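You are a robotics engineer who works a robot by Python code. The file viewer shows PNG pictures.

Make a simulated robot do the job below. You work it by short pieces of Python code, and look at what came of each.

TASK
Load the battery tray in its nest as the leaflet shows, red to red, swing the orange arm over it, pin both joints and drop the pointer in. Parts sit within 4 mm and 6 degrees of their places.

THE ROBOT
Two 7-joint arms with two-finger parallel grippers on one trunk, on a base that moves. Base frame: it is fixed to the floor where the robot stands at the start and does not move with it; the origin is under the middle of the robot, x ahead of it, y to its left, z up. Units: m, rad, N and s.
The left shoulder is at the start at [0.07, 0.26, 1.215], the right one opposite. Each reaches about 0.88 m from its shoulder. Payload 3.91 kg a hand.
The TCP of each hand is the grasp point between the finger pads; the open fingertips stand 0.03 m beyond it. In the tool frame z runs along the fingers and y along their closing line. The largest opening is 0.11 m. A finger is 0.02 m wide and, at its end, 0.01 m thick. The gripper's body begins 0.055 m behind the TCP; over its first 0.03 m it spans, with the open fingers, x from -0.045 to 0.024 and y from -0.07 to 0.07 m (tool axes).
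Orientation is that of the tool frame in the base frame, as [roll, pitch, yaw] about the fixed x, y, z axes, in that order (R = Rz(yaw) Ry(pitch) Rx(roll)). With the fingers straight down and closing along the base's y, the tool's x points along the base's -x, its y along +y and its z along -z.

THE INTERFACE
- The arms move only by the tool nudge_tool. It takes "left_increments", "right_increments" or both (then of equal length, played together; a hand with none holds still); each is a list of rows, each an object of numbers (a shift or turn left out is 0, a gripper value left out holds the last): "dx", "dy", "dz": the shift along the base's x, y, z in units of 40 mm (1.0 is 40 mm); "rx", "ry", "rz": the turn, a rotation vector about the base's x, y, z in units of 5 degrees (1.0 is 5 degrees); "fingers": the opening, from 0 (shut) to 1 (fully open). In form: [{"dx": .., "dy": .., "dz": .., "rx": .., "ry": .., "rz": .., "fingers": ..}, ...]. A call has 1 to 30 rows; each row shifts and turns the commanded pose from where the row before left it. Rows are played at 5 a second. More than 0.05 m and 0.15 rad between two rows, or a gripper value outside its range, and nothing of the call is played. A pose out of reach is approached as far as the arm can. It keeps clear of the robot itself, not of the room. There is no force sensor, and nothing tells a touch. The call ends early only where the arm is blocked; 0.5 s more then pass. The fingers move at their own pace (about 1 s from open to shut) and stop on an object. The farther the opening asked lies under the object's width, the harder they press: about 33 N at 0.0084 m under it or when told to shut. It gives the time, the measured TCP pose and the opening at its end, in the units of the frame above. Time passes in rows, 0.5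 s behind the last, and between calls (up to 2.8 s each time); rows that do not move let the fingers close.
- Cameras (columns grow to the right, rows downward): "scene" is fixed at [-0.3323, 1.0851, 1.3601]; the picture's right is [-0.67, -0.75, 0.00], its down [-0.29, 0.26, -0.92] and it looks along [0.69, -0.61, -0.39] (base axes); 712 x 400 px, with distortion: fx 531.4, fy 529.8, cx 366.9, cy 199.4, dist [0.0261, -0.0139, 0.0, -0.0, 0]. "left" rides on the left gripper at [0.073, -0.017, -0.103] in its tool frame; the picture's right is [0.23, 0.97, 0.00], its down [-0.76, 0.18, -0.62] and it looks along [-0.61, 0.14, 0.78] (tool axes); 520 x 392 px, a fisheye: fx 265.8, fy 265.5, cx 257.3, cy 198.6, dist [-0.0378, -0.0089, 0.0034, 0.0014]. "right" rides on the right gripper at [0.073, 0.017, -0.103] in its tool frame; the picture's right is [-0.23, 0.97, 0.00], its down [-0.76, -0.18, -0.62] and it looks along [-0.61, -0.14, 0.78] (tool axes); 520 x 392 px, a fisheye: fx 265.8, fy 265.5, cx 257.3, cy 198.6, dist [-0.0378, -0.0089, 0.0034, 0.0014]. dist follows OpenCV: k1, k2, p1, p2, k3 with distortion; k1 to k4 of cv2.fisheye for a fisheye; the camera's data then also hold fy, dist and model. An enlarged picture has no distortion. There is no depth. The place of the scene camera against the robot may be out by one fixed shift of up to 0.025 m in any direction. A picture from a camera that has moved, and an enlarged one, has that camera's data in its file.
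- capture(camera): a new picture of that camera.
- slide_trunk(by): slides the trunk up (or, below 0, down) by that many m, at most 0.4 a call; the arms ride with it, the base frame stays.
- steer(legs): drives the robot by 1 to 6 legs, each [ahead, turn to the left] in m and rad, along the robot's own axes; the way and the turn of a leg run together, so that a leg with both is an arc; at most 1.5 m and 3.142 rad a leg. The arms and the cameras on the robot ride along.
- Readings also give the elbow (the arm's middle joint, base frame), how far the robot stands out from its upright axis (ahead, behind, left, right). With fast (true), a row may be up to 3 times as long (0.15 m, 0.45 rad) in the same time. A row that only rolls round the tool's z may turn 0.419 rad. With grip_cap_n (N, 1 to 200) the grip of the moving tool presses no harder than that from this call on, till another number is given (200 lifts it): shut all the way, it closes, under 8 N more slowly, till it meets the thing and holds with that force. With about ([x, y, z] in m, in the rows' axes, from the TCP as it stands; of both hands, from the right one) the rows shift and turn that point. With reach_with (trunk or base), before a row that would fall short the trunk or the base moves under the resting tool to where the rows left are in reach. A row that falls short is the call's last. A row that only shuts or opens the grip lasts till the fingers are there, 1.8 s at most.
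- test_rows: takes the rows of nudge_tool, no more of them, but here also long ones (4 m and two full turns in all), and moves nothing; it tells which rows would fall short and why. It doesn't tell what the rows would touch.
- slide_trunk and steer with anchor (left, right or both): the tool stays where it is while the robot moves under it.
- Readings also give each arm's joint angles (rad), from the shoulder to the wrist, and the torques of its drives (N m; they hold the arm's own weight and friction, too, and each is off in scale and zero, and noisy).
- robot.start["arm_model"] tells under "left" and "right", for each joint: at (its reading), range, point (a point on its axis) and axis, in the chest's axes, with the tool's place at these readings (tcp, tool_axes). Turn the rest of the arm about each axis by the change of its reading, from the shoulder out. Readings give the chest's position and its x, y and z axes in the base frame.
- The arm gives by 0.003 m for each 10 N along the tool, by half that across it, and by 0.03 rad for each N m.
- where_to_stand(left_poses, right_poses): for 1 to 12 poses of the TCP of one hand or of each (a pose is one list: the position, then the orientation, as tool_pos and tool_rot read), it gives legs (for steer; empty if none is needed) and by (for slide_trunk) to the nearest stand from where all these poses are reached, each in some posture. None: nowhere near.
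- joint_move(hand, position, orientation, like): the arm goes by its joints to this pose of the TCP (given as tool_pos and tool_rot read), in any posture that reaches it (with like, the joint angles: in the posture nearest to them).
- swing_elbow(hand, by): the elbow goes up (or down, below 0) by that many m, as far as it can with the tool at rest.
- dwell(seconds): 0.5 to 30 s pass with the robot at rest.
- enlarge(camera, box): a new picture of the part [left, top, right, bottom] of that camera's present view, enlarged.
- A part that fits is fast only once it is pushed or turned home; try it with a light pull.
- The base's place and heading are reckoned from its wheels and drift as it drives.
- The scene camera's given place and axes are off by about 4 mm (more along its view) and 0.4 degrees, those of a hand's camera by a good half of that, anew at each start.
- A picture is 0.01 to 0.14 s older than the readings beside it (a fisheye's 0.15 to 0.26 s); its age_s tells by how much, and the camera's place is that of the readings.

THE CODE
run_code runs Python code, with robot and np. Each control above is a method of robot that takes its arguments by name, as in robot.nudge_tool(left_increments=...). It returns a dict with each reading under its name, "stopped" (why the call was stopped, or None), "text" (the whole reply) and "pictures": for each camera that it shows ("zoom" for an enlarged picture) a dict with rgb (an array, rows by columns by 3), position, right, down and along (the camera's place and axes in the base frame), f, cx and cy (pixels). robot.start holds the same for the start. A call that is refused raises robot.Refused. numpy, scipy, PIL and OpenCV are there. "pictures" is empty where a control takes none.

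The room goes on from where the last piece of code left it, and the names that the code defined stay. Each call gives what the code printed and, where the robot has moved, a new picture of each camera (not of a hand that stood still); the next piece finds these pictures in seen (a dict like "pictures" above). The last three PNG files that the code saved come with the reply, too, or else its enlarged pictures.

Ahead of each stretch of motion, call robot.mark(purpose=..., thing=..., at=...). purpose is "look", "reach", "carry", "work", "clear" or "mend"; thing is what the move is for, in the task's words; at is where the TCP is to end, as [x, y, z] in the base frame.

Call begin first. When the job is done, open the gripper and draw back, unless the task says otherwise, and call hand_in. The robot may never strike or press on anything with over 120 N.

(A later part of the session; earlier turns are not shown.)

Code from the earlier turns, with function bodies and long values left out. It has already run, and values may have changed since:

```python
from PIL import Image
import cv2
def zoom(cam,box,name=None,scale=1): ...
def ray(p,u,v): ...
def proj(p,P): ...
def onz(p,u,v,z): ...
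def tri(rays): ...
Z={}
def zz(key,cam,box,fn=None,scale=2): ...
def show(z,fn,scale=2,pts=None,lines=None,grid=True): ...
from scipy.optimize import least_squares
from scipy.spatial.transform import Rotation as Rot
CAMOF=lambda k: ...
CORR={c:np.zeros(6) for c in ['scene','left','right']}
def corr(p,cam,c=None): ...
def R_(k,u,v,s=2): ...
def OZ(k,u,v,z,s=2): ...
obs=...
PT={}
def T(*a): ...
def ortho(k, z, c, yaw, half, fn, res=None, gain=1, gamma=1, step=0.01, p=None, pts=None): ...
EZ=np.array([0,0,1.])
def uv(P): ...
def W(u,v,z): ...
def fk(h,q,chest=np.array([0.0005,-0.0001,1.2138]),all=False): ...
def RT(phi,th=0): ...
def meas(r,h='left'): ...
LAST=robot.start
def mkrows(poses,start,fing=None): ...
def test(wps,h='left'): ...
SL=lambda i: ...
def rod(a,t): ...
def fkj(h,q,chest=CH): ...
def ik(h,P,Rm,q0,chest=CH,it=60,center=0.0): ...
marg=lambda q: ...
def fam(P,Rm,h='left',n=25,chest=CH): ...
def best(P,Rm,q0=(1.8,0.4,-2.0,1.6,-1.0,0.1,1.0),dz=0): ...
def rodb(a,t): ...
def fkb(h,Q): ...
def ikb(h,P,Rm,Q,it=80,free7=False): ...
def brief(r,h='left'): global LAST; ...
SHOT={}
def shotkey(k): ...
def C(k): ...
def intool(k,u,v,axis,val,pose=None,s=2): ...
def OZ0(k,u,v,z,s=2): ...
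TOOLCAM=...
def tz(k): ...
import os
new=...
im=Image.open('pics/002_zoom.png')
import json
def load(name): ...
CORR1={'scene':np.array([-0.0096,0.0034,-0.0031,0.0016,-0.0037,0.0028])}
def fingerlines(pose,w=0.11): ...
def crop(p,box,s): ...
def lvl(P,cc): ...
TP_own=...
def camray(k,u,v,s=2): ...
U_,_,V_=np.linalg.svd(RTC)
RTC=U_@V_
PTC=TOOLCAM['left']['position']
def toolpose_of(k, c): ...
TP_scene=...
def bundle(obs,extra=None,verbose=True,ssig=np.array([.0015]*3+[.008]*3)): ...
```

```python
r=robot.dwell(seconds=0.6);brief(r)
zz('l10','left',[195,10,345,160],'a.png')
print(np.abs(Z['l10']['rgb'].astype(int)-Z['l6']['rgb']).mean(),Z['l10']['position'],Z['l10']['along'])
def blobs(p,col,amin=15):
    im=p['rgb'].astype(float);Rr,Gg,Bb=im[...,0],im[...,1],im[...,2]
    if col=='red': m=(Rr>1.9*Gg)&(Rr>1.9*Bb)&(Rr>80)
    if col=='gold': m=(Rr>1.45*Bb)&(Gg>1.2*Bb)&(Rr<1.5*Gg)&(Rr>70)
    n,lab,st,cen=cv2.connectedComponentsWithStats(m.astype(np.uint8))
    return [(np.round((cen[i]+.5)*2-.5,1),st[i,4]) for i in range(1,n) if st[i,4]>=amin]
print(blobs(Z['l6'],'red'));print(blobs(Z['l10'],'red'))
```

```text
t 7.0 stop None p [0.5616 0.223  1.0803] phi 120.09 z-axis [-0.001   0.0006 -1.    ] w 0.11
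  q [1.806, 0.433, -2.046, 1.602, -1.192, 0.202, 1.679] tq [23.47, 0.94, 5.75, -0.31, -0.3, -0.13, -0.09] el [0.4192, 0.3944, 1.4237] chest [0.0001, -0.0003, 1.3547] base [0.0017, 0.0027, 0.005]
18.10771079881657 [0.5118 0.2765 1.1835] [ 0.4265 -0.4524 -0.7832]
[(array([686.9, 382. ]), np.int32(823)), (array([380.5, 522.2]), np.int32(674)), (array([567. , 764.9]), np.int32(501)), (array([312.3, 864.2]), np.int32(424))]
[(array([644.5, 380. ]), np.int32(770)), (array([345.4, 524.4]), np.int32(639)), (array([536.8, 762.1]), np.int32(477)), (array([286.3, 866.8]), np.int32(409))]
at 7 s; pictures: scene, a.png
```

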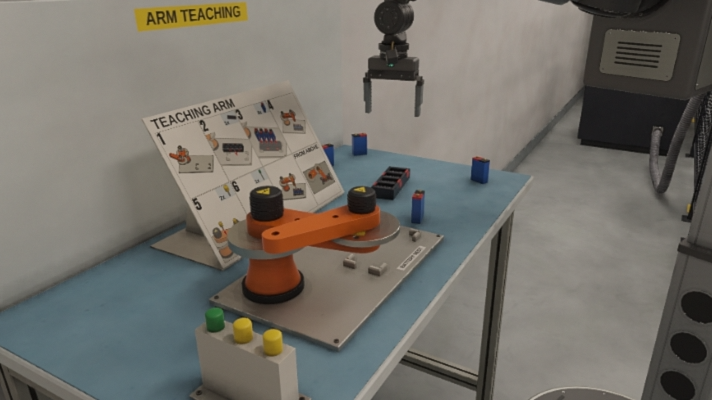

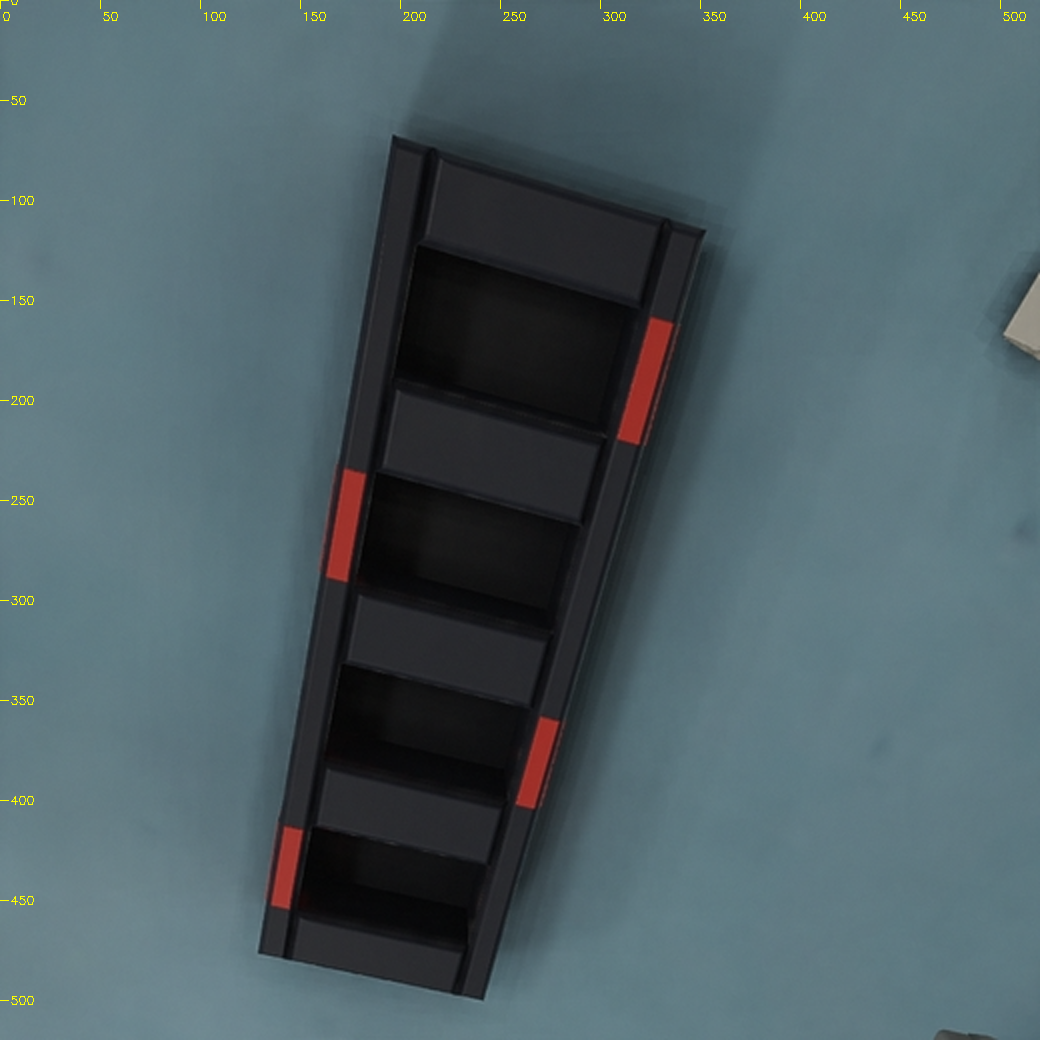

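```python
zz('l11','left',[370,5,480,105]);zz('l12','left',[300,150,430,250]);zz('l13','left',[65,105,175,185]);zz('s8','scene',[320,30,470,125])
def track(ka,kb,u,v,s=2,h=14,S=45):
    a=cv2.cvtColor(Z[ka]['rgb'],cv2.COLOR_RGB2GRAY);b=cv2.cvtColor(Z[kb]['rgb'],cv2.COLOR_RGB2GRAY)
    x=(u+.5)/s-.5;y=(v+.5)/s-.5
    t=cv2.getRectSubPix(a,(2*h+1,2*h+1),(x,y));w=cv2.getRectSubPix(b,(2*(h+S)+1,)*2,(x,y))
    m=cv2.matchTemplate(w,t,cv2.TM_CCOEFF_NORMED);_,mv,_,(i,j)=cv2.minMaxLoc(m)
    def sub(l,c,r):return 0.5*(l-r)/(l-2*c+r)
    dx=i-S+(sub(m[j,i-1],m[j,i],m[j,i+1]) if 0<i<2*S else 0);dy=j-S+(sub(m[j-1,i],m[j,i],m[j+1,i]) if 0<j<2*S else 0)
    return (kb,round(u+dx*s,1),round(v+dy*s,1)),round(mv,2)
mp={'l7':'l11','l8':'l12','l9':'l13'}
for n in obs:
    o=[]
    for a in obs[n]:
        if a[0] in mp:
            b,q=track(a[0],mp[a[0]],a[1],a[2]);print(n,a,b,q)
            if q>0.85:o.append(b)
        elif a[0]!='l6':o.append(a)
    obs[n]=o
for n,a in zip(['m1','m2','m3','m4'],[(645.5,380),(346,524.8),(537,763.5),(286,868)]): obs[n].append(('l10',*a))
for i in (2,3):
    a=TP_scene[i];b,q=track('s6','s8',a[1],a[2],1,10,10);print(a,b,q);TP_scene[i]=('s8',b[1],b[2],1,'l10',a[5])
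bundle(obs,lvl,ssig=np.array([.0008]*3+[.0018]*3))
```

```text
sFR ('l7', 169, 305) ('l11', np.float32(125.2), np.float32(315.3)) 0.98
Bb ('l9', 292, 580) ('l13', np.float32(258.8), np.float32(605.3)) 0.98
Br ('l9', 424, 669) ('l13', np.float32(393.7), np.float32(692.3)) 0.98
Dr ('l8', 750, 551) ('l12', np.float32(721.1), np.float32(524.6)) 0.95
Cbot1 ('l8', 209, 703) ('l12', np.float32(192.5), np.float32(694.7)) 1.0
Cbot2 ('l8', 61, 741) ('l12', np.float32(45.4), np.float32(737.5)) 0.98
Bbot1 ('l9', 466, 382) ('l13', np.float32(431.5), np.float32(406.4)) 1.0
('s6', 257.875, 342.625, 1, 'l6', (-0.0097, 0.0558, 0.03)) ('s8', np.float32(256.9), np.float32(341.2)) 0.99
('s6', 438.375, 363.875, 1, 'l6', (0.0097, -0.0558, 0.03)) ('s8', np.float32(437.1), np.float32(363.8)) 1.0
own [0.11 0.12 0.02 0.12] scene [0.38 0.12 0.39 0.22]
sNR [0.293  0.3523 0.8711] [0.3  0.14 1.08 0.28 0.32 0.7 ]
sFR [0.5125 0.4276 0.871 ] [0.42 0.16 0.4  0.78]
Ab [0.3955 0.3    0.925 ] [0.34 0.41 0.76 0.36]
Ar [0.3829 0.3202 0.9249] [0.32 0.16 0.66 0.19]
Bb [0.4316 0.0222 0.925 ] [0.09 0.12 0.22 0.13 0.13]
Br [0.4555 0.0202 0.925 ] [0.18 0.1  0.08 0.02 0.2 ]
LNR [0.2772 0.4058 0.8707] [0.34 0.53 0.79 0.61]
LNL [0.2455 0.5006 0.8707] [0.14 0.17 0.24 0.72]
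LFL [0.2586 0.5051 0.8708] [0.08 0.65 0.85]
LFR [0.2908 0.4106 0.8708] [0.06 0.2  0.62]
H3 [0.2316 0.7634 1.0375] [0.29 0.1 ]
H2 [0.2199 0.6704 1.0375] [0.27 0.07]
H1 [0.3089 0.6768 1.0038] [0.07 0.22 0.42]
ts1 [0.3596 0.717  1.0466] [0.27 0.07]
ts2 [0.3597 0.6918 1.0466] [0.44 0.12]
ts3 [0.3383 0.7054 1.0464] [0.49 0.07]
te1 [0.224  0.6336 1.0681] [0.15 0.03]
te2 [0.2215 0.6141 1.0681] [0.28 0.06]
te3 [0.2052 0.6261 1.068 ] [0.07 0.01]
st1 [0.1078 0.8226 0.9533] [0.12 0.09]
st2 [0.0974 0.8521 0.9533] [0.04 0.04]
st3 [0.1152 0.8127 0.8655] [0.26 0.16]
m4 [0.5718 0.1596 0.8894] [0.17 0.29 0.22 0.13 0.15]
m2 [0.5348 0.2237 0.8893] [0.12 0.28 0.03]
m3 [0.5972 0.2168 0.8893] [0.09 0.11 0.03]
m1 [0.5602 0.2811 0.8893] [0.63 0.05]
Cb [0.8276 0.1137 0.925 ] [0.08 0.03]
Cr [0.8175 0.092  0.925 ] [0.49 0.05]
Db [0.8025 0.2327 0.925 ] [0.25 0.07]
Dr [0.8004 0.2569 0.925 ] [0.65 0.64 0.26]
Cbot1 [0.8215 0.1262 0.8626] [0.37 0.11 0.06]
Cbot2 [0.8049 0.0882 0.8626] [0.76 0.61 0.27]
Bbot1 [0.4241 0.0332 0.8625] [0.09 1.08 0.14]
DH1 [0.3799 0.6567 0.9753] [0.17 0.66]
sNL [0.1703 0.7138 0.8711] [0.15 0.12]
Yq1 [0.3676 0.6583 0.9752] [0.27 1.2 ]
Yq2 [0.3853 0.6682 0.9753] [0.1  0.47]
{'scene': array([-11.7,   4.6,  -1.6,   2.5,  -2.1,   2.4]), 'left': array([-2.3,  1.8,  1.7, -0.2, -1. , -1.1]), 'right': array([-1.9,  1. ,  0.8,  0.6, -1.2,  0.5])} cost 46.21998034837999
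shot l1 world dp [0.1 0.2 0.3] dr [ 1.   0.7 -0.7]
shot l10 world dp [-0.3  0.1 -0.3] dr [-1.   0.8  0.8]
shot r1 world dp [ 0.1 -0.3  0.4] dr [ 0.3 -1.3 -0.6]
shot r4 world dp [ 0.  -0.  -0.4] dr [-0.4  1.5  0.4]
at 7 s; pictures: 056_zoom.png, 057_zoom.png, 058_zoom.png
```

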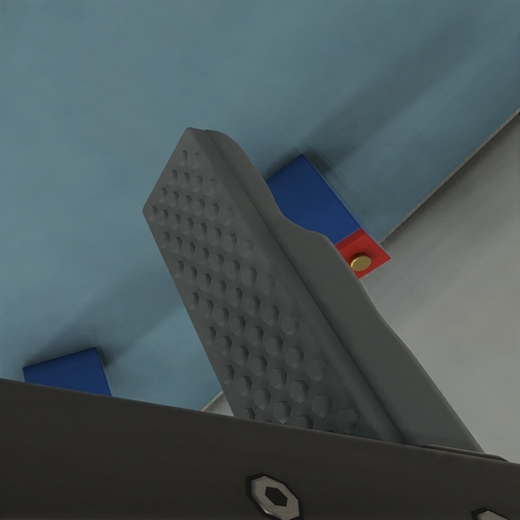

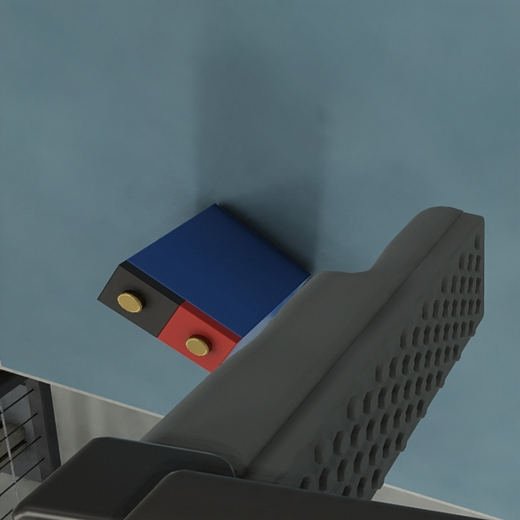

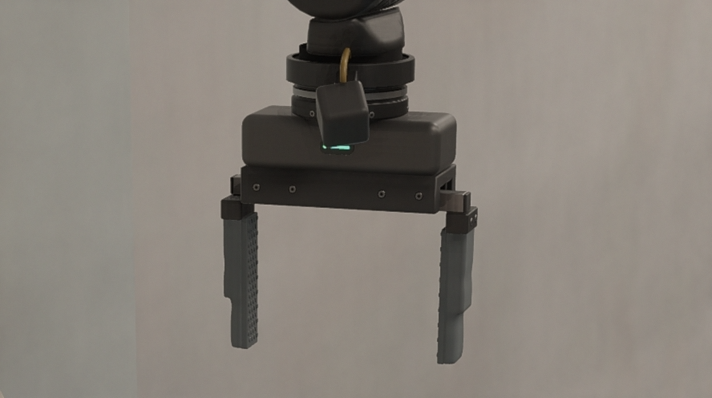

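```python
ZT=0.8626;ZP=0.8706
YAW=np.arctan2(*(PT['sFR']-PT['sNR'])[[1,0]]);print(np.degrees(YAW),np.degrees(np.arctan2(*(PT['sNL']-PT['sNR'])[[1,0]]))-90)
YAW=np.radians(18.8);U=np.array([np.cos(YAW),np.sin(YAW),0]);V=np.array([-np.sin(YAW),np.cos(YAW),0])
NEST=np.array([0.323,0.474,0])
ortho('l2',0.8806,NEST,YAW,(0.045,0.1),'a.png')
def fitcirc(ob,c0,r0,z0=None):
    rays=[R_(*a) for a in ob]
    def f(x):
        z=x[3] if z0 is None else z0
        return [np.linalg.norm((o+d*(z-o[2])/d[2])[:2]-x[:2])-x[2] for o,d in rays]
    s=least_squares(f,[c0[0],c0[1],r0]+([c0[2]] if z0 is None else []));return s.x,np.round(s.fun*1000,1)
print('elbow disc',fitcirc([('l4',230,363),('l4',300,387),('l4',350,490),('l4',100,422),('l4',80,884),('l4',160,863),('l4',0,570),('s1',438,620),('s1',400,686),('s1',300,736),('s1',150,762),('s1',380,550),('s1',300,515)],[0.215,0.624,1.012],0.068))
print('shoulder disc',fitcirc([('l3',815,530),('l3',790,412),('l3',370,952),('l3',200,895),('l3',130,720),('l3',165,590),('l3',240,478),('s3',283,265),('s3',320,215),('s3',340,318),('s3',420,332)],[0.35,0.705,0.975],0.068))
print('DH2',OZ('s1',76,732,1.012))
zz('s9','scene',[300,205,405,262],'b.png')
zz('s10','scene',[222,180,327,270],'c.png')
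```

```text
18.936406522918297 18.74898240536126
elbow disc (array([0.2144, 0.6256, 0.0563, 1.0137]), array([ 0.3,  0.1, -0.2,  0.8,  0.2,  0.1, -0.2,  0.6, -0.2, -0.5, -0.2, -0.5, -0.5]))
shoulder disc (array([0.3539, 0.7017, 0.0653, 0.9763]), array([-0.2,  0.4,  0.4,  0.1,  0.2, -0.2, -0.4, -0.4, -0.1, -0.4,  0.5]))
DH2 [0.1882 0.6585 1.012 ]
at 7 s; pictures: a.png, b.png, c.png
```

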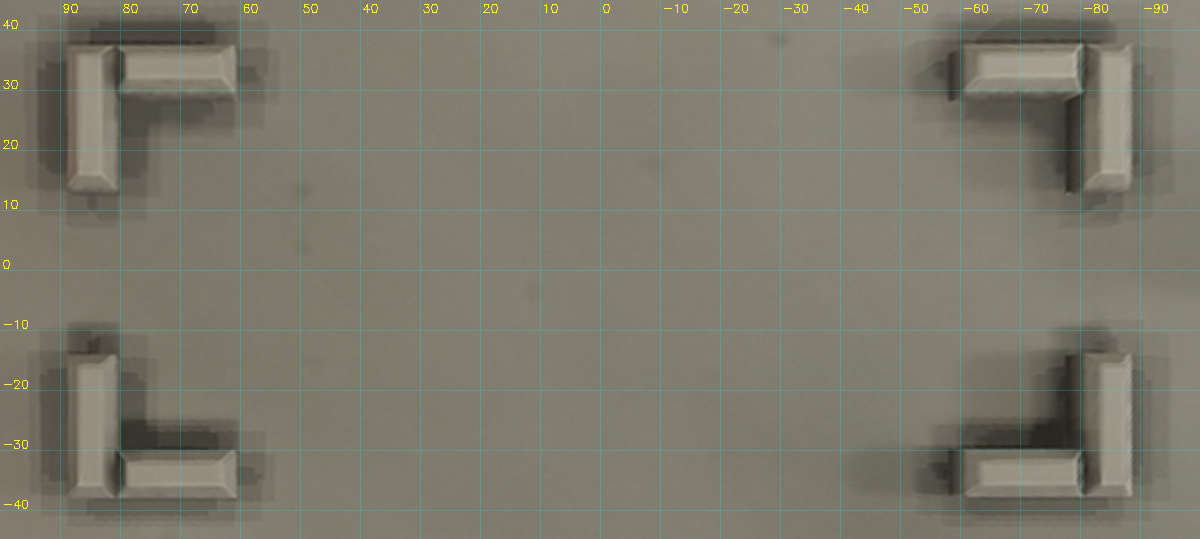

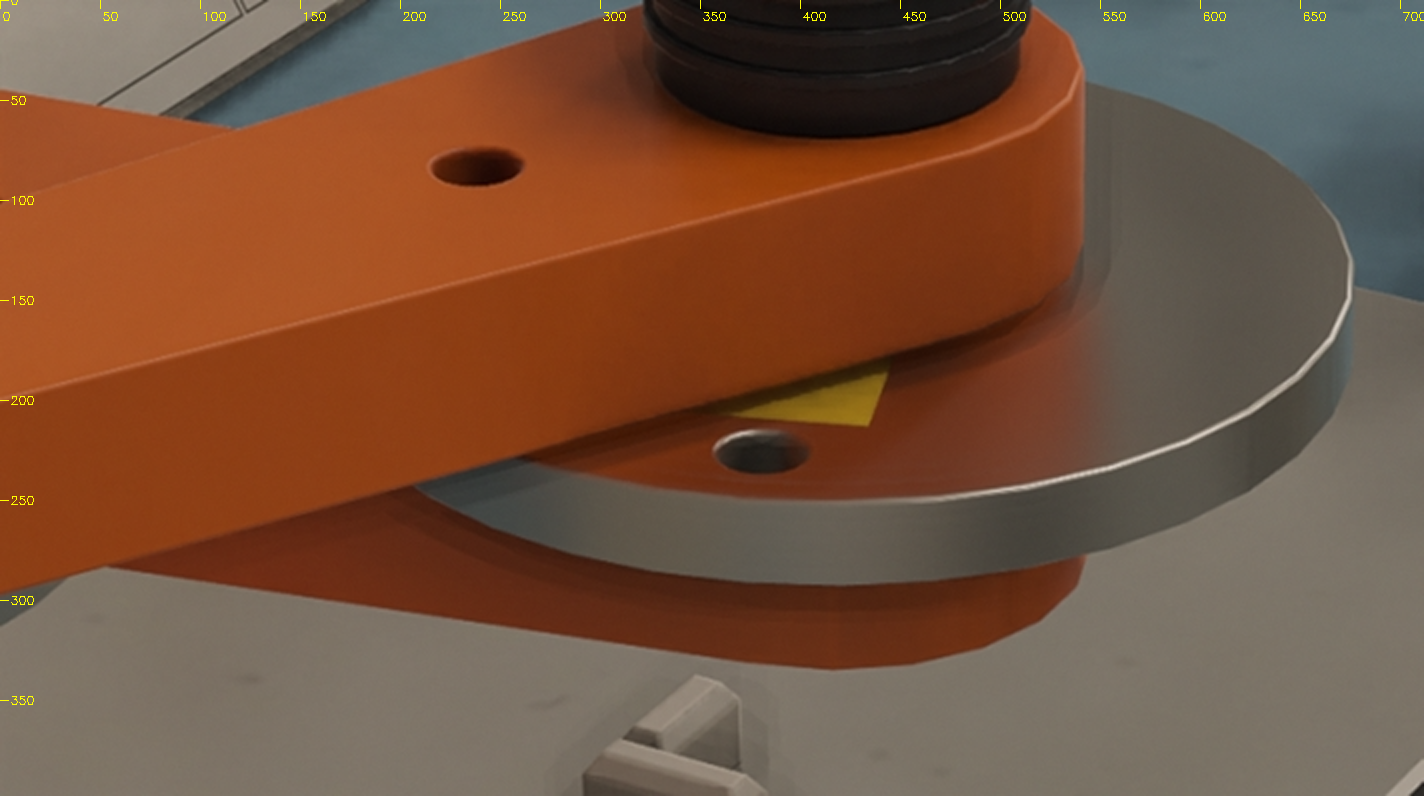

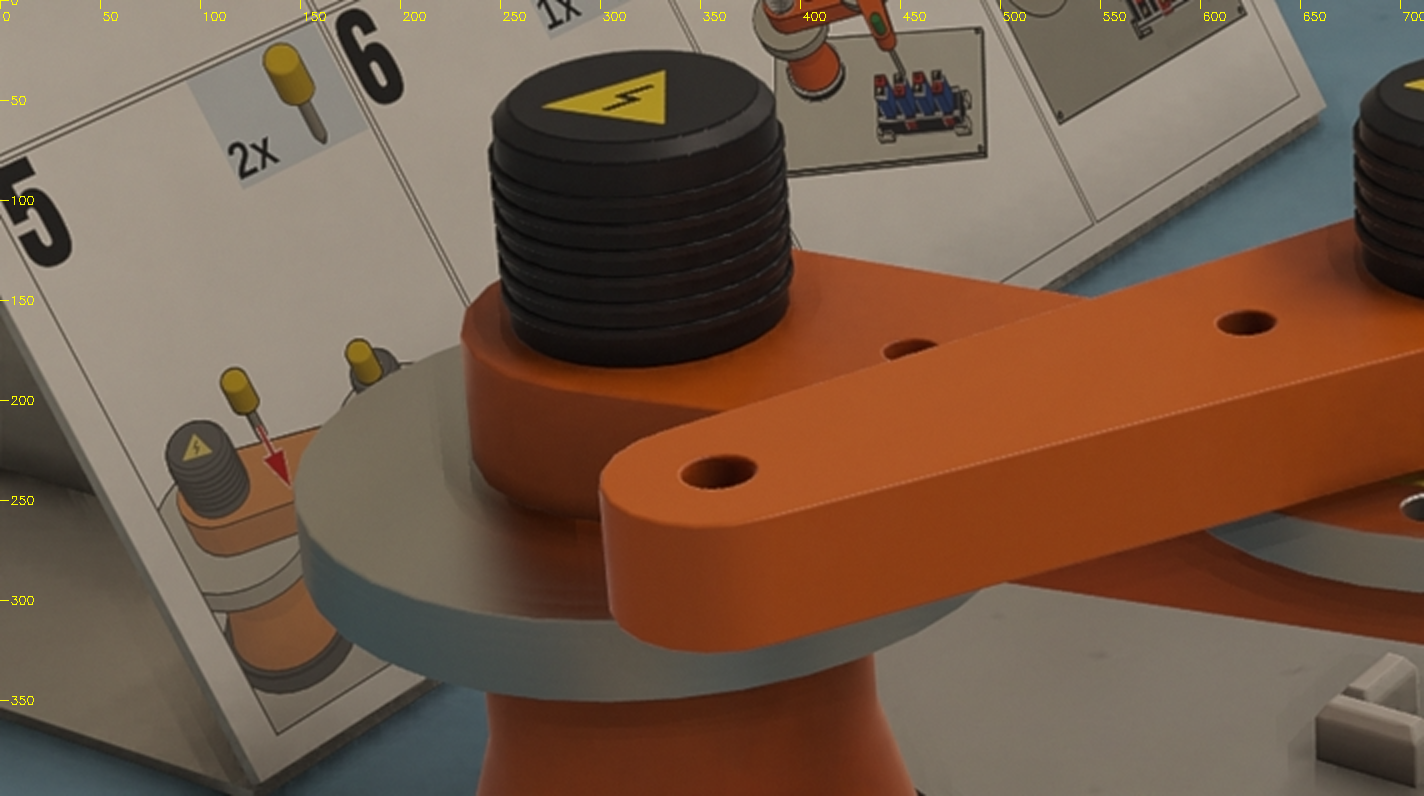

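```python
def path(wps,start=None,vmax=0.036,wmax=7.0,rnd=0.04,amax=0.012,vend=None,h='left'):
    """wps: [(pos,phi,theta)], phi unwrapped; rounded corners, eased speed. Gives rows' (pos,phi,theta)."""
    s0=start or CUR[h]
    X=[np.r_[s0[0],s0[1],s0[2]]]+[np.r_[w[0],w[1],w[2] if len(w)>2 else 0] for w in wps]
    k=vmax/wmax;sc=np.array([1,1,1,k,k]);X=[x*sc for x in X]
    nrm=lambda d:max(np.linalg.norm(d[:3]),np.linalg.norm(d[3:]))
    pts=[X[0]]
    for i in range(1,len(X)-1):
        a,b,c=X[i-1],X[i],X[i+1];la,lc=nrm(b-a),nrm(c-b)
        r_=rnd[i-1] if hasattr(rnd,'__len__') else rnd
        p0=b+(a-b)*min(r_/la,0.5 if i>1 else 1);p1=b+(c-b)*min(r_/lc,0.5 if i<len(X)-2 else 1)
        for t in np.linspace(0,1,15):pts.append((1-t)**2*p0+2*t*(1-t)*b+t*t*p1)
    pts.append(X[-1]);pts=np.array(pts)
    S=np.r_[0,np.cumsum([nrm(d) for d in np.diff(pts,axis=0)])];L=S[-1]
    ss=np.linspace(0,L,2001);v=np.minimum(vmax,np.minimum(np.sqrt(2*amax*ss)+1e-4,np.sqrt(2*amax*0.6*(L-ss))+1e-4))
    if vend: v=np.where(L-ss<vend[0],np.minimum(v,vend[1]),np.minimum(v,np.sqrt(vend[1]**2+2*amax*np.maximum(L-ss-vend[0],0))))
    tt=np.r_[0,np.cumsum(np.diff(ss)/((v[1:]+v[:-1])/2))];n=max(1,int(np.ceil(tt[-1])))
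    sq=np.interp(np.linspace(0,tt[-1],n+1)[1:],tt,ss)
    Y=np.stack([np.interp(sq,S,pts[:,j]) for j in range(5)],1)/sc
    return [(y[:3],y[3],y[4]) for y in Y]
CUR={'left':(np.array([0.563,0.223,1.08]),120.,0.)}
def go(wps,fing=None,hold=1,dry=False,cap=None,h='left',**kw):
    P=path(wps,h=h,**kw);P=P+[P[-1]]*hold;n=len(P)
    F=[None]*n
    if fing is not None:
        if callable(fing):F=[fing(i,n,P[i]) for i in range(n)]
        else:F=[fing/0.11]*n
    poses=[(p,RT(a,b)) for p,a,b in P];rows=mkrows(poses,(CUR[h][0],RT(*CUR[h][1:])),F)
    if n<=30:t=robot.test_rows(**{h+'_increments':rows})['text']
    else:
        idx=np.unique(np.round(np.linspace(0,n-1,30)).astype(int));t=robot.test_rows(**{h+'_increments':mkrows([poses[i] for i in idx],(CUR[h][0],RT(*CUR[h][1:])))})['text']
    print(n,'rows;',t)
    if dry or 'every row' not in t: return None
    for i in range(0,n,30):
        kw2={h+'_increments':rows[i:i+30]}
        if cap:kw2['grip_cap_n']=cap
        r=robot.nudge_tool(**kw2);CUR[h]=P[min(i+30,n)-1]
        if r['stopped']:print(r['text']);break
    brief(r,h);print('  err mm',np.round((meas(r,h)[0]-CUR[h][0])*1000,1));return r
def grip(w,cap=None,h='left',extra=0):
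    kw={h+'_increments':[{'fingers':w/0.11}]+[{'dz':0}]*extra}
    if cap:kw['grip_cap_n']=cap
    r=robot.nudge_tool(**kw);brief(r,h);print('  err mm',np.round((meas(r,h)[0]-CUR[h][0])*1000,1));return r
TC=np.mean([PT[m] for m in ['m1','m2','m3','m4']],0);d=PT['m1']-PT['m3']+PT['m2']-PT['m4'];TY=np.degrees(np.arctan2(d[1],d[0]));print(TC,TY,np.linalg.norm(d)/4)
G=np.r_[TC[:2],ZT+0.036]
go([(G+EZ*0.07,TY),(G,TY),(G+EZ*0.1,TY),(W(0,0,1.0),108.8),(W(0,0,0.907),108.8)],dry=True)
robot.mark(purpose='reach',thing='battery tray',at=G.tolist())
r=go([(G+EZ*0.08,TY),(G,TY)],fing=0.078)
```

```text
[0.566  0.2203 0.8893] 119.91865012925126 0.03703330555209083
24 rows; every row is in reach
10 rows; every row is in reach
t 9.4 stop None p [0.5662 0.2204 0.8972] phi 120.09 z-axis [-0.001   0.0006 -1.    ] w 0.0779
  q [1.454, 0.332, -2.147, 1.299, -0.951, 0.049, 1.539] tq [24.23, 0.5, 4.29, 0.21, -0.22, 0.02, -0.13] el [0.4305, 0.3629, 1.3011] chest [0.0, 0.001, 1.3585] base [0.0017, 0.0027, 0.005]
  err mm [ 0.2  0.1 -1.4]
at 9 s; pictures: scene, left
```

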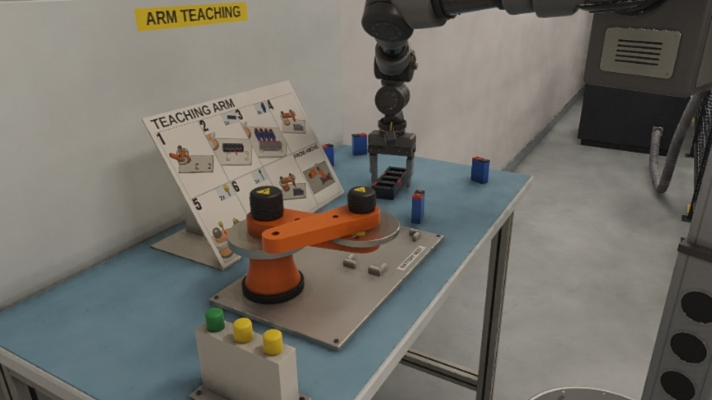

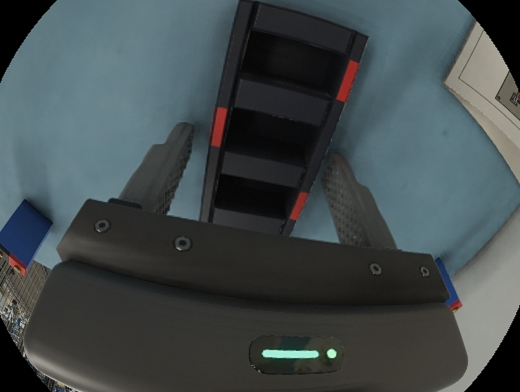

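```python
zz('l14','left',[185,5,375,235],'a.png')
print(blobs(Z['l14'],'red'))
ortho('l14',TC[2],TC,np.radians(TY-90),(0.045,0.09),'b.png',gain=1.6,gamma=0.7)
```

```text
[(array([743.2, 461.7]), np.int32(1831)), (array([271., 662.]), np.int32(1191)), (array([539.8, 933.4]), np.int32(620))]
at 9 s; pictures: a.png, b.png
```

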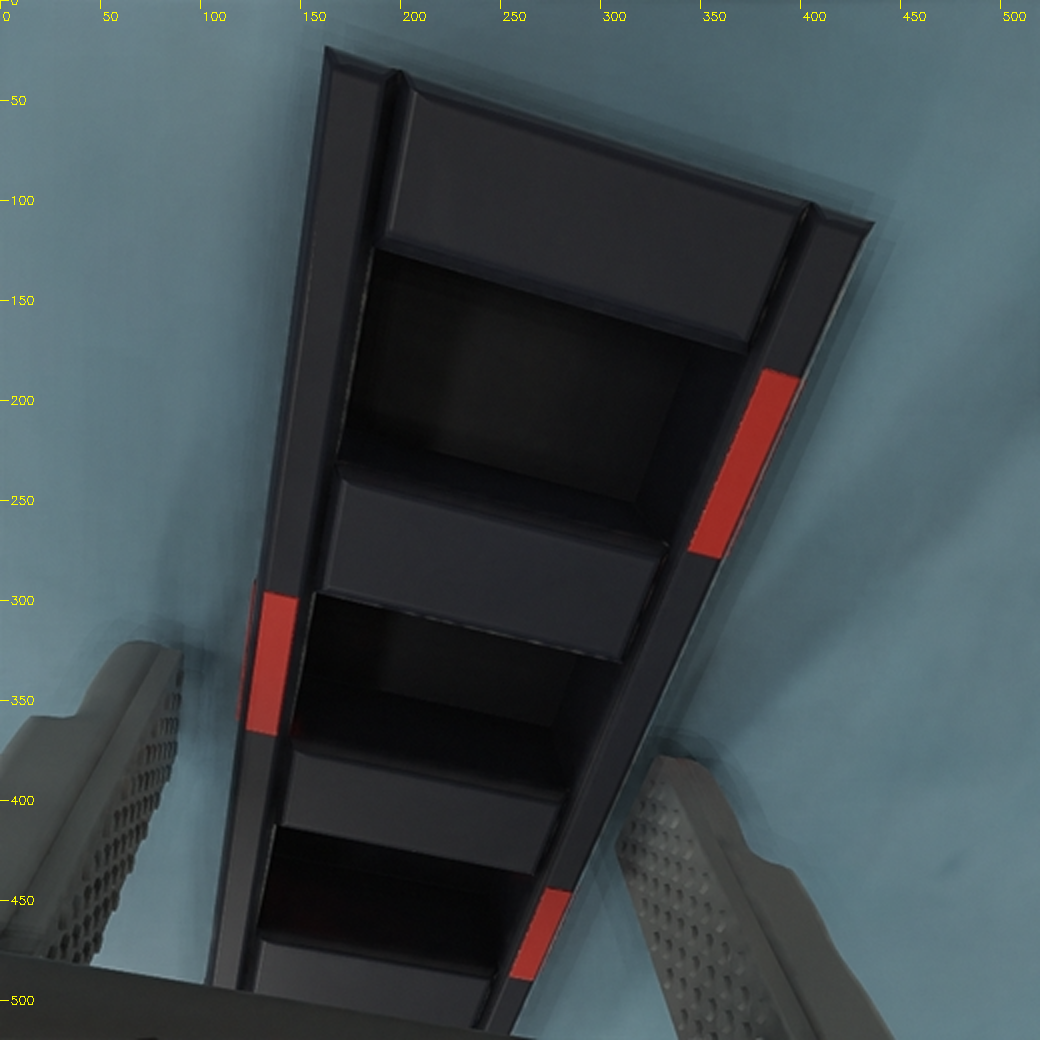

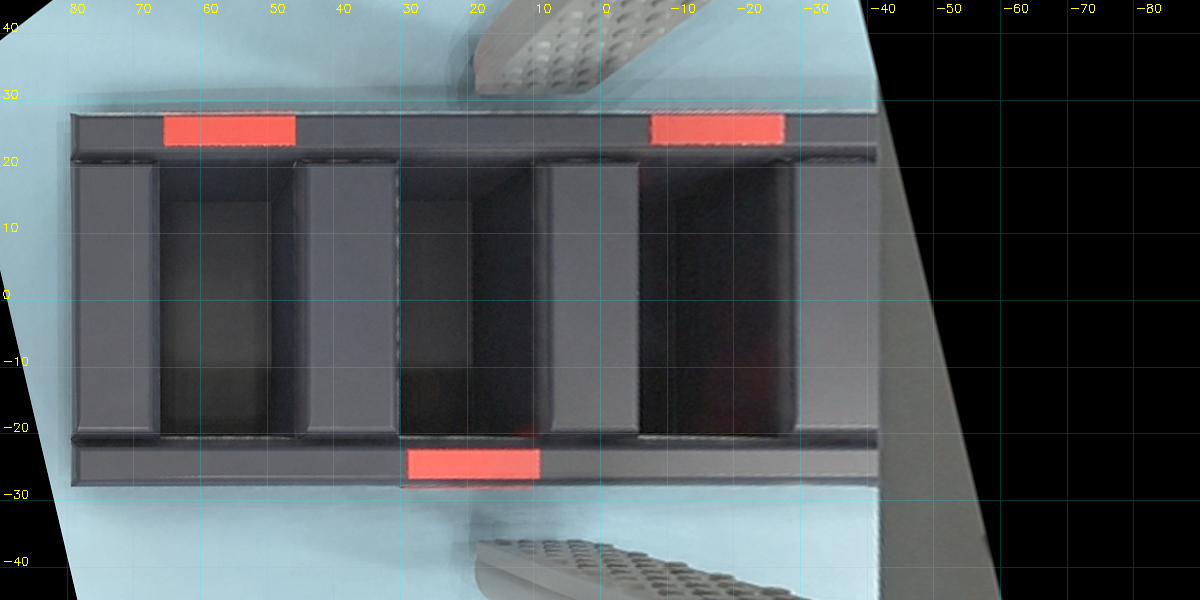

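```python
r=grip(0.0,cap=25)
if 0.05<r['left_grip_width']<0.06:
    robot.mark(purpose='carry',thing='battery tray',at=W(0,0,ZP+0.036).tolist())
    r=go([(G+EZ*0.092,TY),(W(0,0,0.99),108.8),(W(0,0,0.927),108.8)],rnd=0.045,hold=2)
    zz('l15','left',[175,0,395,220],'a.png');zz('s11','scene',[325,205,460,295],'b.png');zz('r7','right',[385,10,475,80],'c.png')
```

```text
t 10.6 stop None p [0.5665 0.2201 0.897 ] phi 120.09 z-axis [-0.001   0.0006 -1.    ] w 0.0573
  q [1.454, 0.33, -2.147, 1.297, -0.953, 0.049, 1.538] tq [23.91, 0.9, 4.88, 0.35, -0.17, -0.19, -0.14] el [0.4343, 0.3574, 1.2973] chest [0.0002, 0.001, 1.3585] base [0.0017, 0.0027, 0.005]
  err mm [ 0.5 -0.2 -1.6]
20 rows; every row is in reach
t 14.6 stop None p [0.3244 0.4743 0.926 ] phi 108.69 z-axis [ 0.0007 -0.004  -1.    ] w 0.0573
  q [1.51, 1.3, -2.19, 2.047, -0.953, -0.304, 0.981] tq [11.68, 2.74, 4.77, 2.98, -0.38, -0.13, -0.02] el [0.1921, 0.62, 1.3258] chest [0.001, 0.0004, 1.3517] base [0.0017, 0.0027, 0.005]
  err mm [ 1.4  0.3 -1. ]
at 15 s; pictures: scene, left, a.png, b.png, c.png
```

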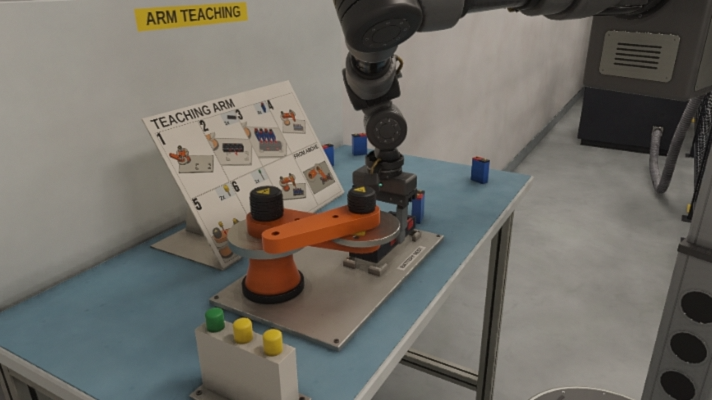

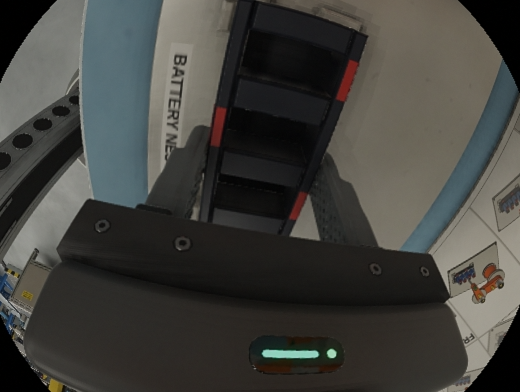

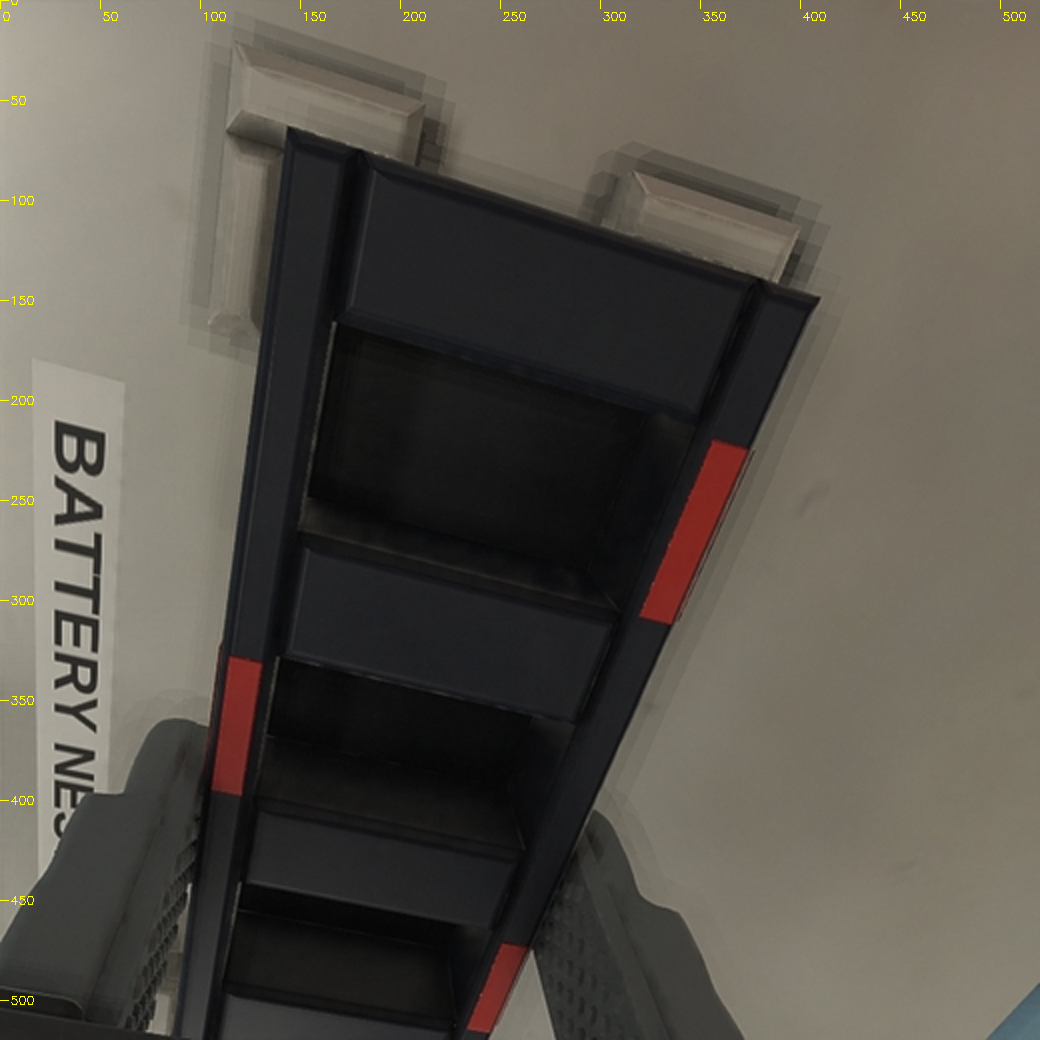

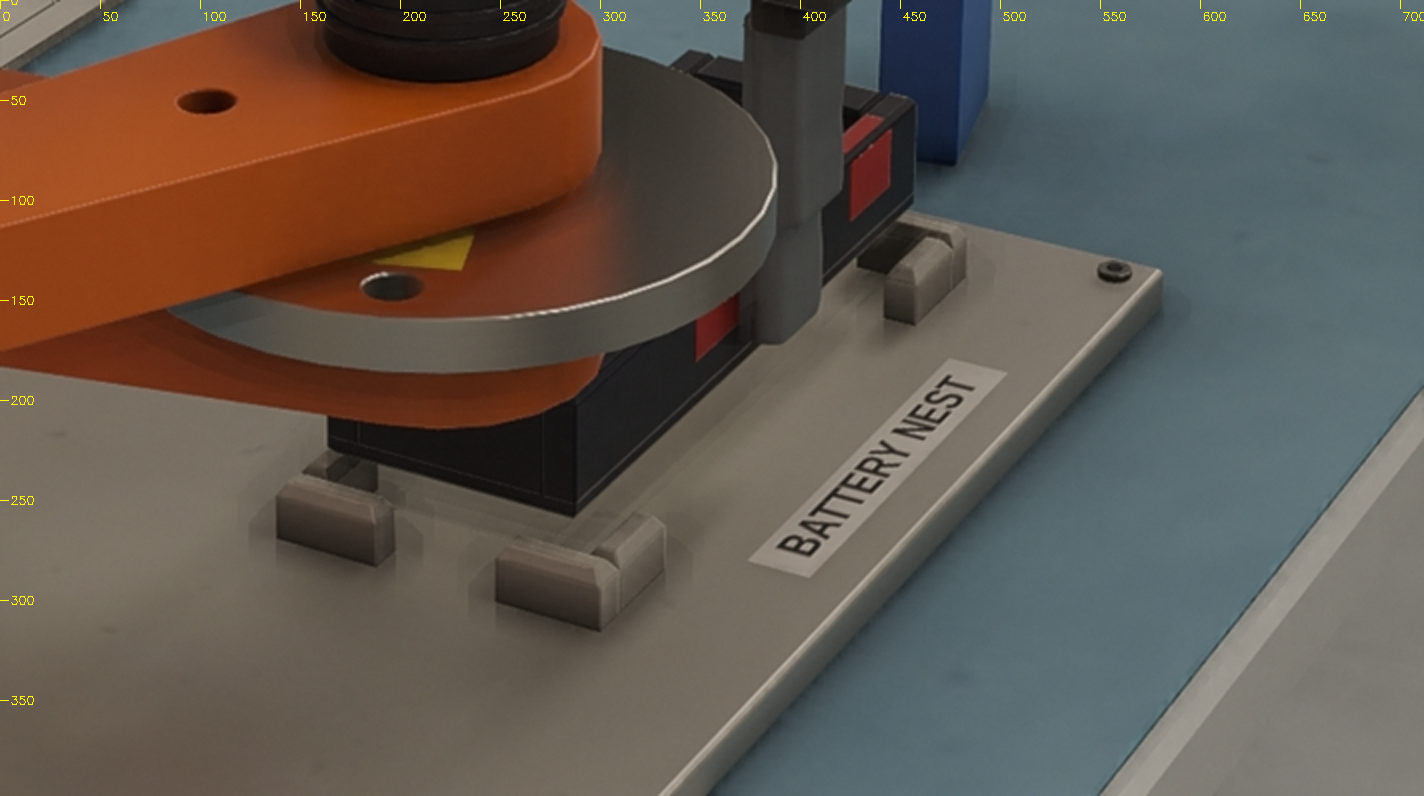

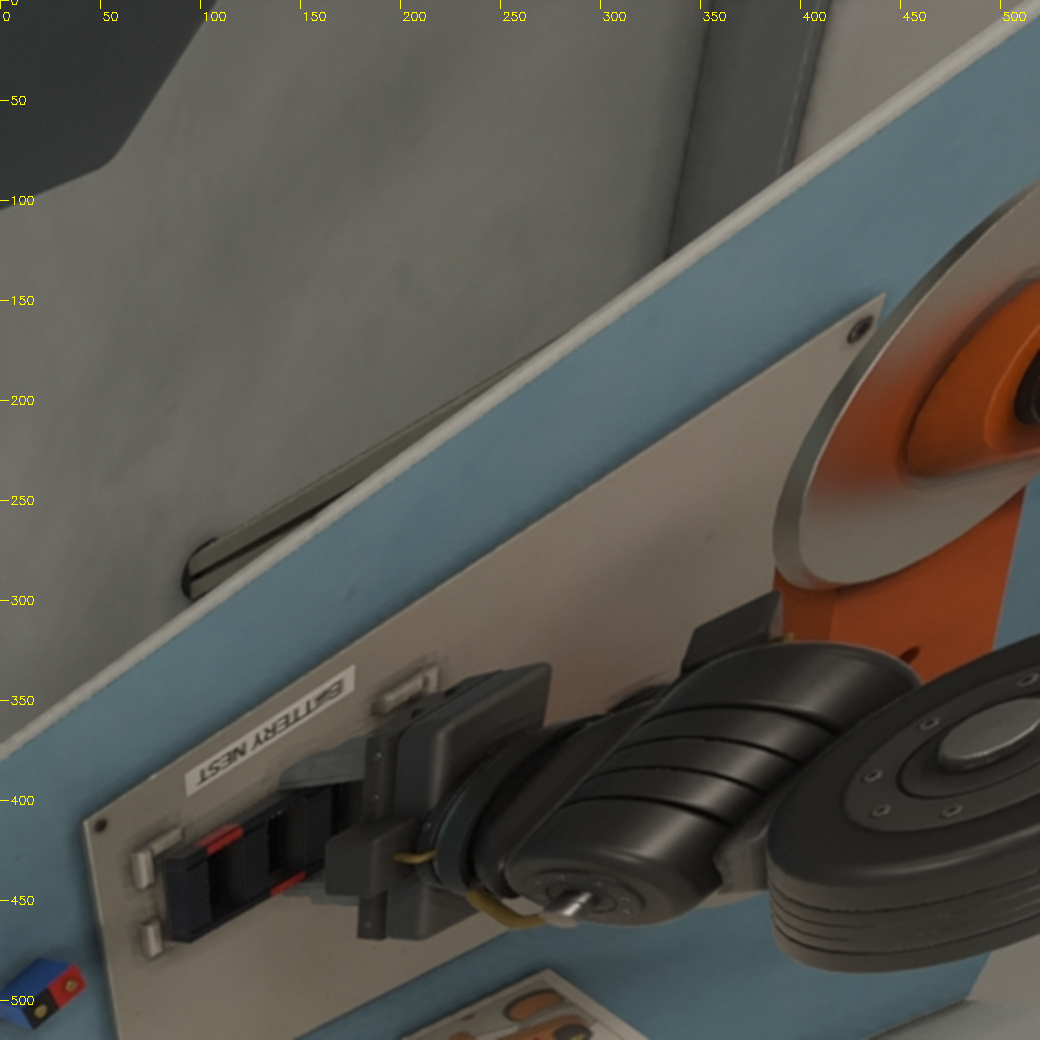

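```python
def repose(k,pose=None,wt=0.6):
    # camera pose for picture k from a blend of the commanded pose and the camera's given one
    if 'given' not in Z[k]: Z[k]['given']={a:Z[k][a] for a in ('position','right','down','along')}
    Z[k].update(Z[k]['given'])
    pc,Rc=pose or (CUR['left'][0],RT(*CUR['left'][1:]));pg,Rg=toolpose_of(k,np.zeros(6));pm,Rm=meas(LAST)
    print('cam-implied minus cmd',np.round((pg-pc)*1000,1),np.round(Rot.from_matrix(Rg@Rc.T).as_rotvec()*1000,1),' reading minus cmd',np.round((pm-pc)*1000,1),np.round(Rot.from_matrix(Rm@Rc.T).as_rotvec()*1000,1))
    p=wt*pc+(1-wt)*(pg+pm)/2;w=(1-wt)*(Rot.from_matrix(Rg@Rc.T).as_rotvec()+Rot.from_matrix(Rm@Rc.T).as_rotvec())/2;Rt=Rot.from_rotvec(w).as_matrix()@Rc
    Z[k]['position']=p+Rt@PTC;Z[k]['right'],Z[k]['down'],Z[k]['along']=(Rt@RTC).T;Z[k]['tool']=(p,Rt)
repose('l15')
for a in [(32,358),(125,382)]:print(uv(OZ('l15',*a,ZP)))
print(uv(PT['LNL']),uv(PT['LFL']))
ztop=0.927-(ZT+0.036)+0.8893
ortho('l15',0.8806,W(0,0.03,0),YAW,(0.045,0.07),'a.png')
ortho('l15',ztop,W(0,0.03,0),YAW,(0.045,0.07),'b.png',gain=1.6,gamma=0.7)
zb=0.927-0.036
print([np.round(uv(OZ('s11',*a,zb)),4) for a in [(575,516),(329,448),(913,205)]])
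print([np.round(uv(OZ('s11',*a,ZP)),4) for a in [(602,631),(277,540),(916,325)]])
```

```text
cam-implied minus cmd [ 1.5  0.3 -1.1] [-7.1 -0.2 -0.8]  reading minus cmd [ 1.4  0.3 -1. ] [-4.  -0.7 -1.9]
[-0.0659  0.0505  0.8706]
[-0.0519  0.0506  0.8706]
[-0.0648  0.0502  0.8707] [-0.051   0.0502  0.8708]
[array([-0.029 ,  0.0829,  0.891 ]), array([0.028, 0.083, 0.891]), array([-0.0287, -0.0777,  0.891 ])]
[array([-0.0384,  0.0889,  0.8706]), array([0.0367, 0.09  , 0.8706]), array([-0.038 , -0.0607,  0.8706])]
at 15 s; pictures: a.png, b.png
```

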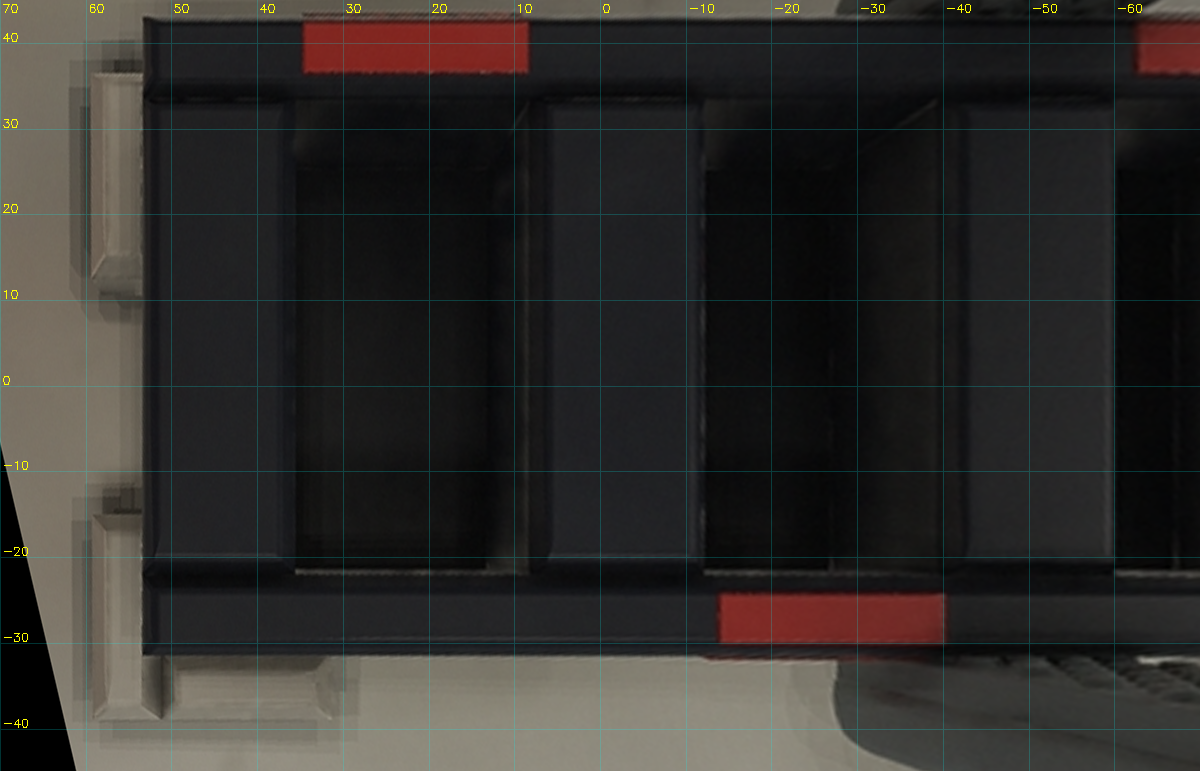

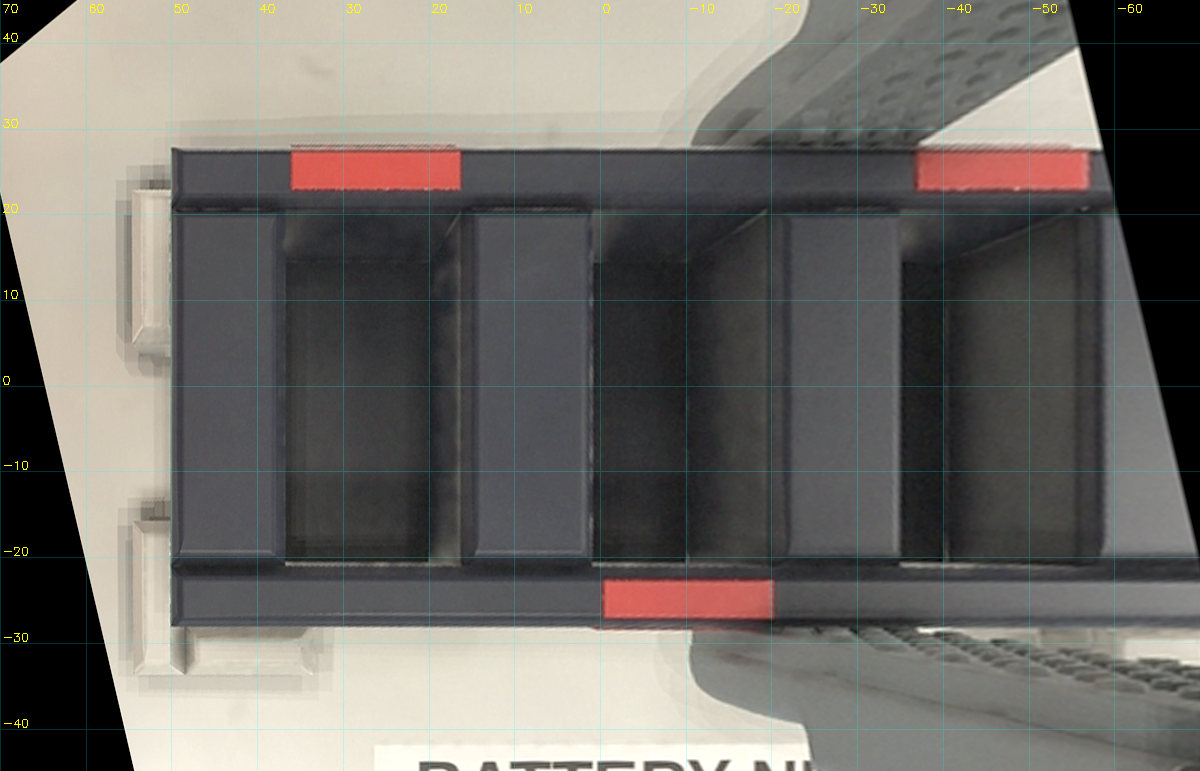

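```python
r=go([(W(-0.0009,-0.0005,0.921),108.85),(W(-0.0009,-0.0005,ZP+0.036-0.001),108.85)],rnd=0.003,vend=(0.02,0.005),hold=1)
zz('l16','left',[175,0,395,220],'a.png');zz('s12','scene',[325,205,460,295],'b.png')
```

```text
6 rows; every row is in reach
t 16.0 stop None p [0.3229 0.474  0.9076] phi 108.80 z-axis [-0.0001 -0.0011 -1.    ] w 0.0573
  q [1.45, 1.272, -2.196, 2.007, -0.894, -0.321, 0.96] tq [9.21, 1.2, 2.64, 3.79, -0.14, 0.34, 0.02] el [0.2048, 0.6121, 1.3184] chest [-0.0015, -0.0005, 1.353] base [0.0017, 0.0027, 0.005]
  err mm [0.6 0.8 2. ]
at 16 s; pictures: scene, left, a.png, b.png
```

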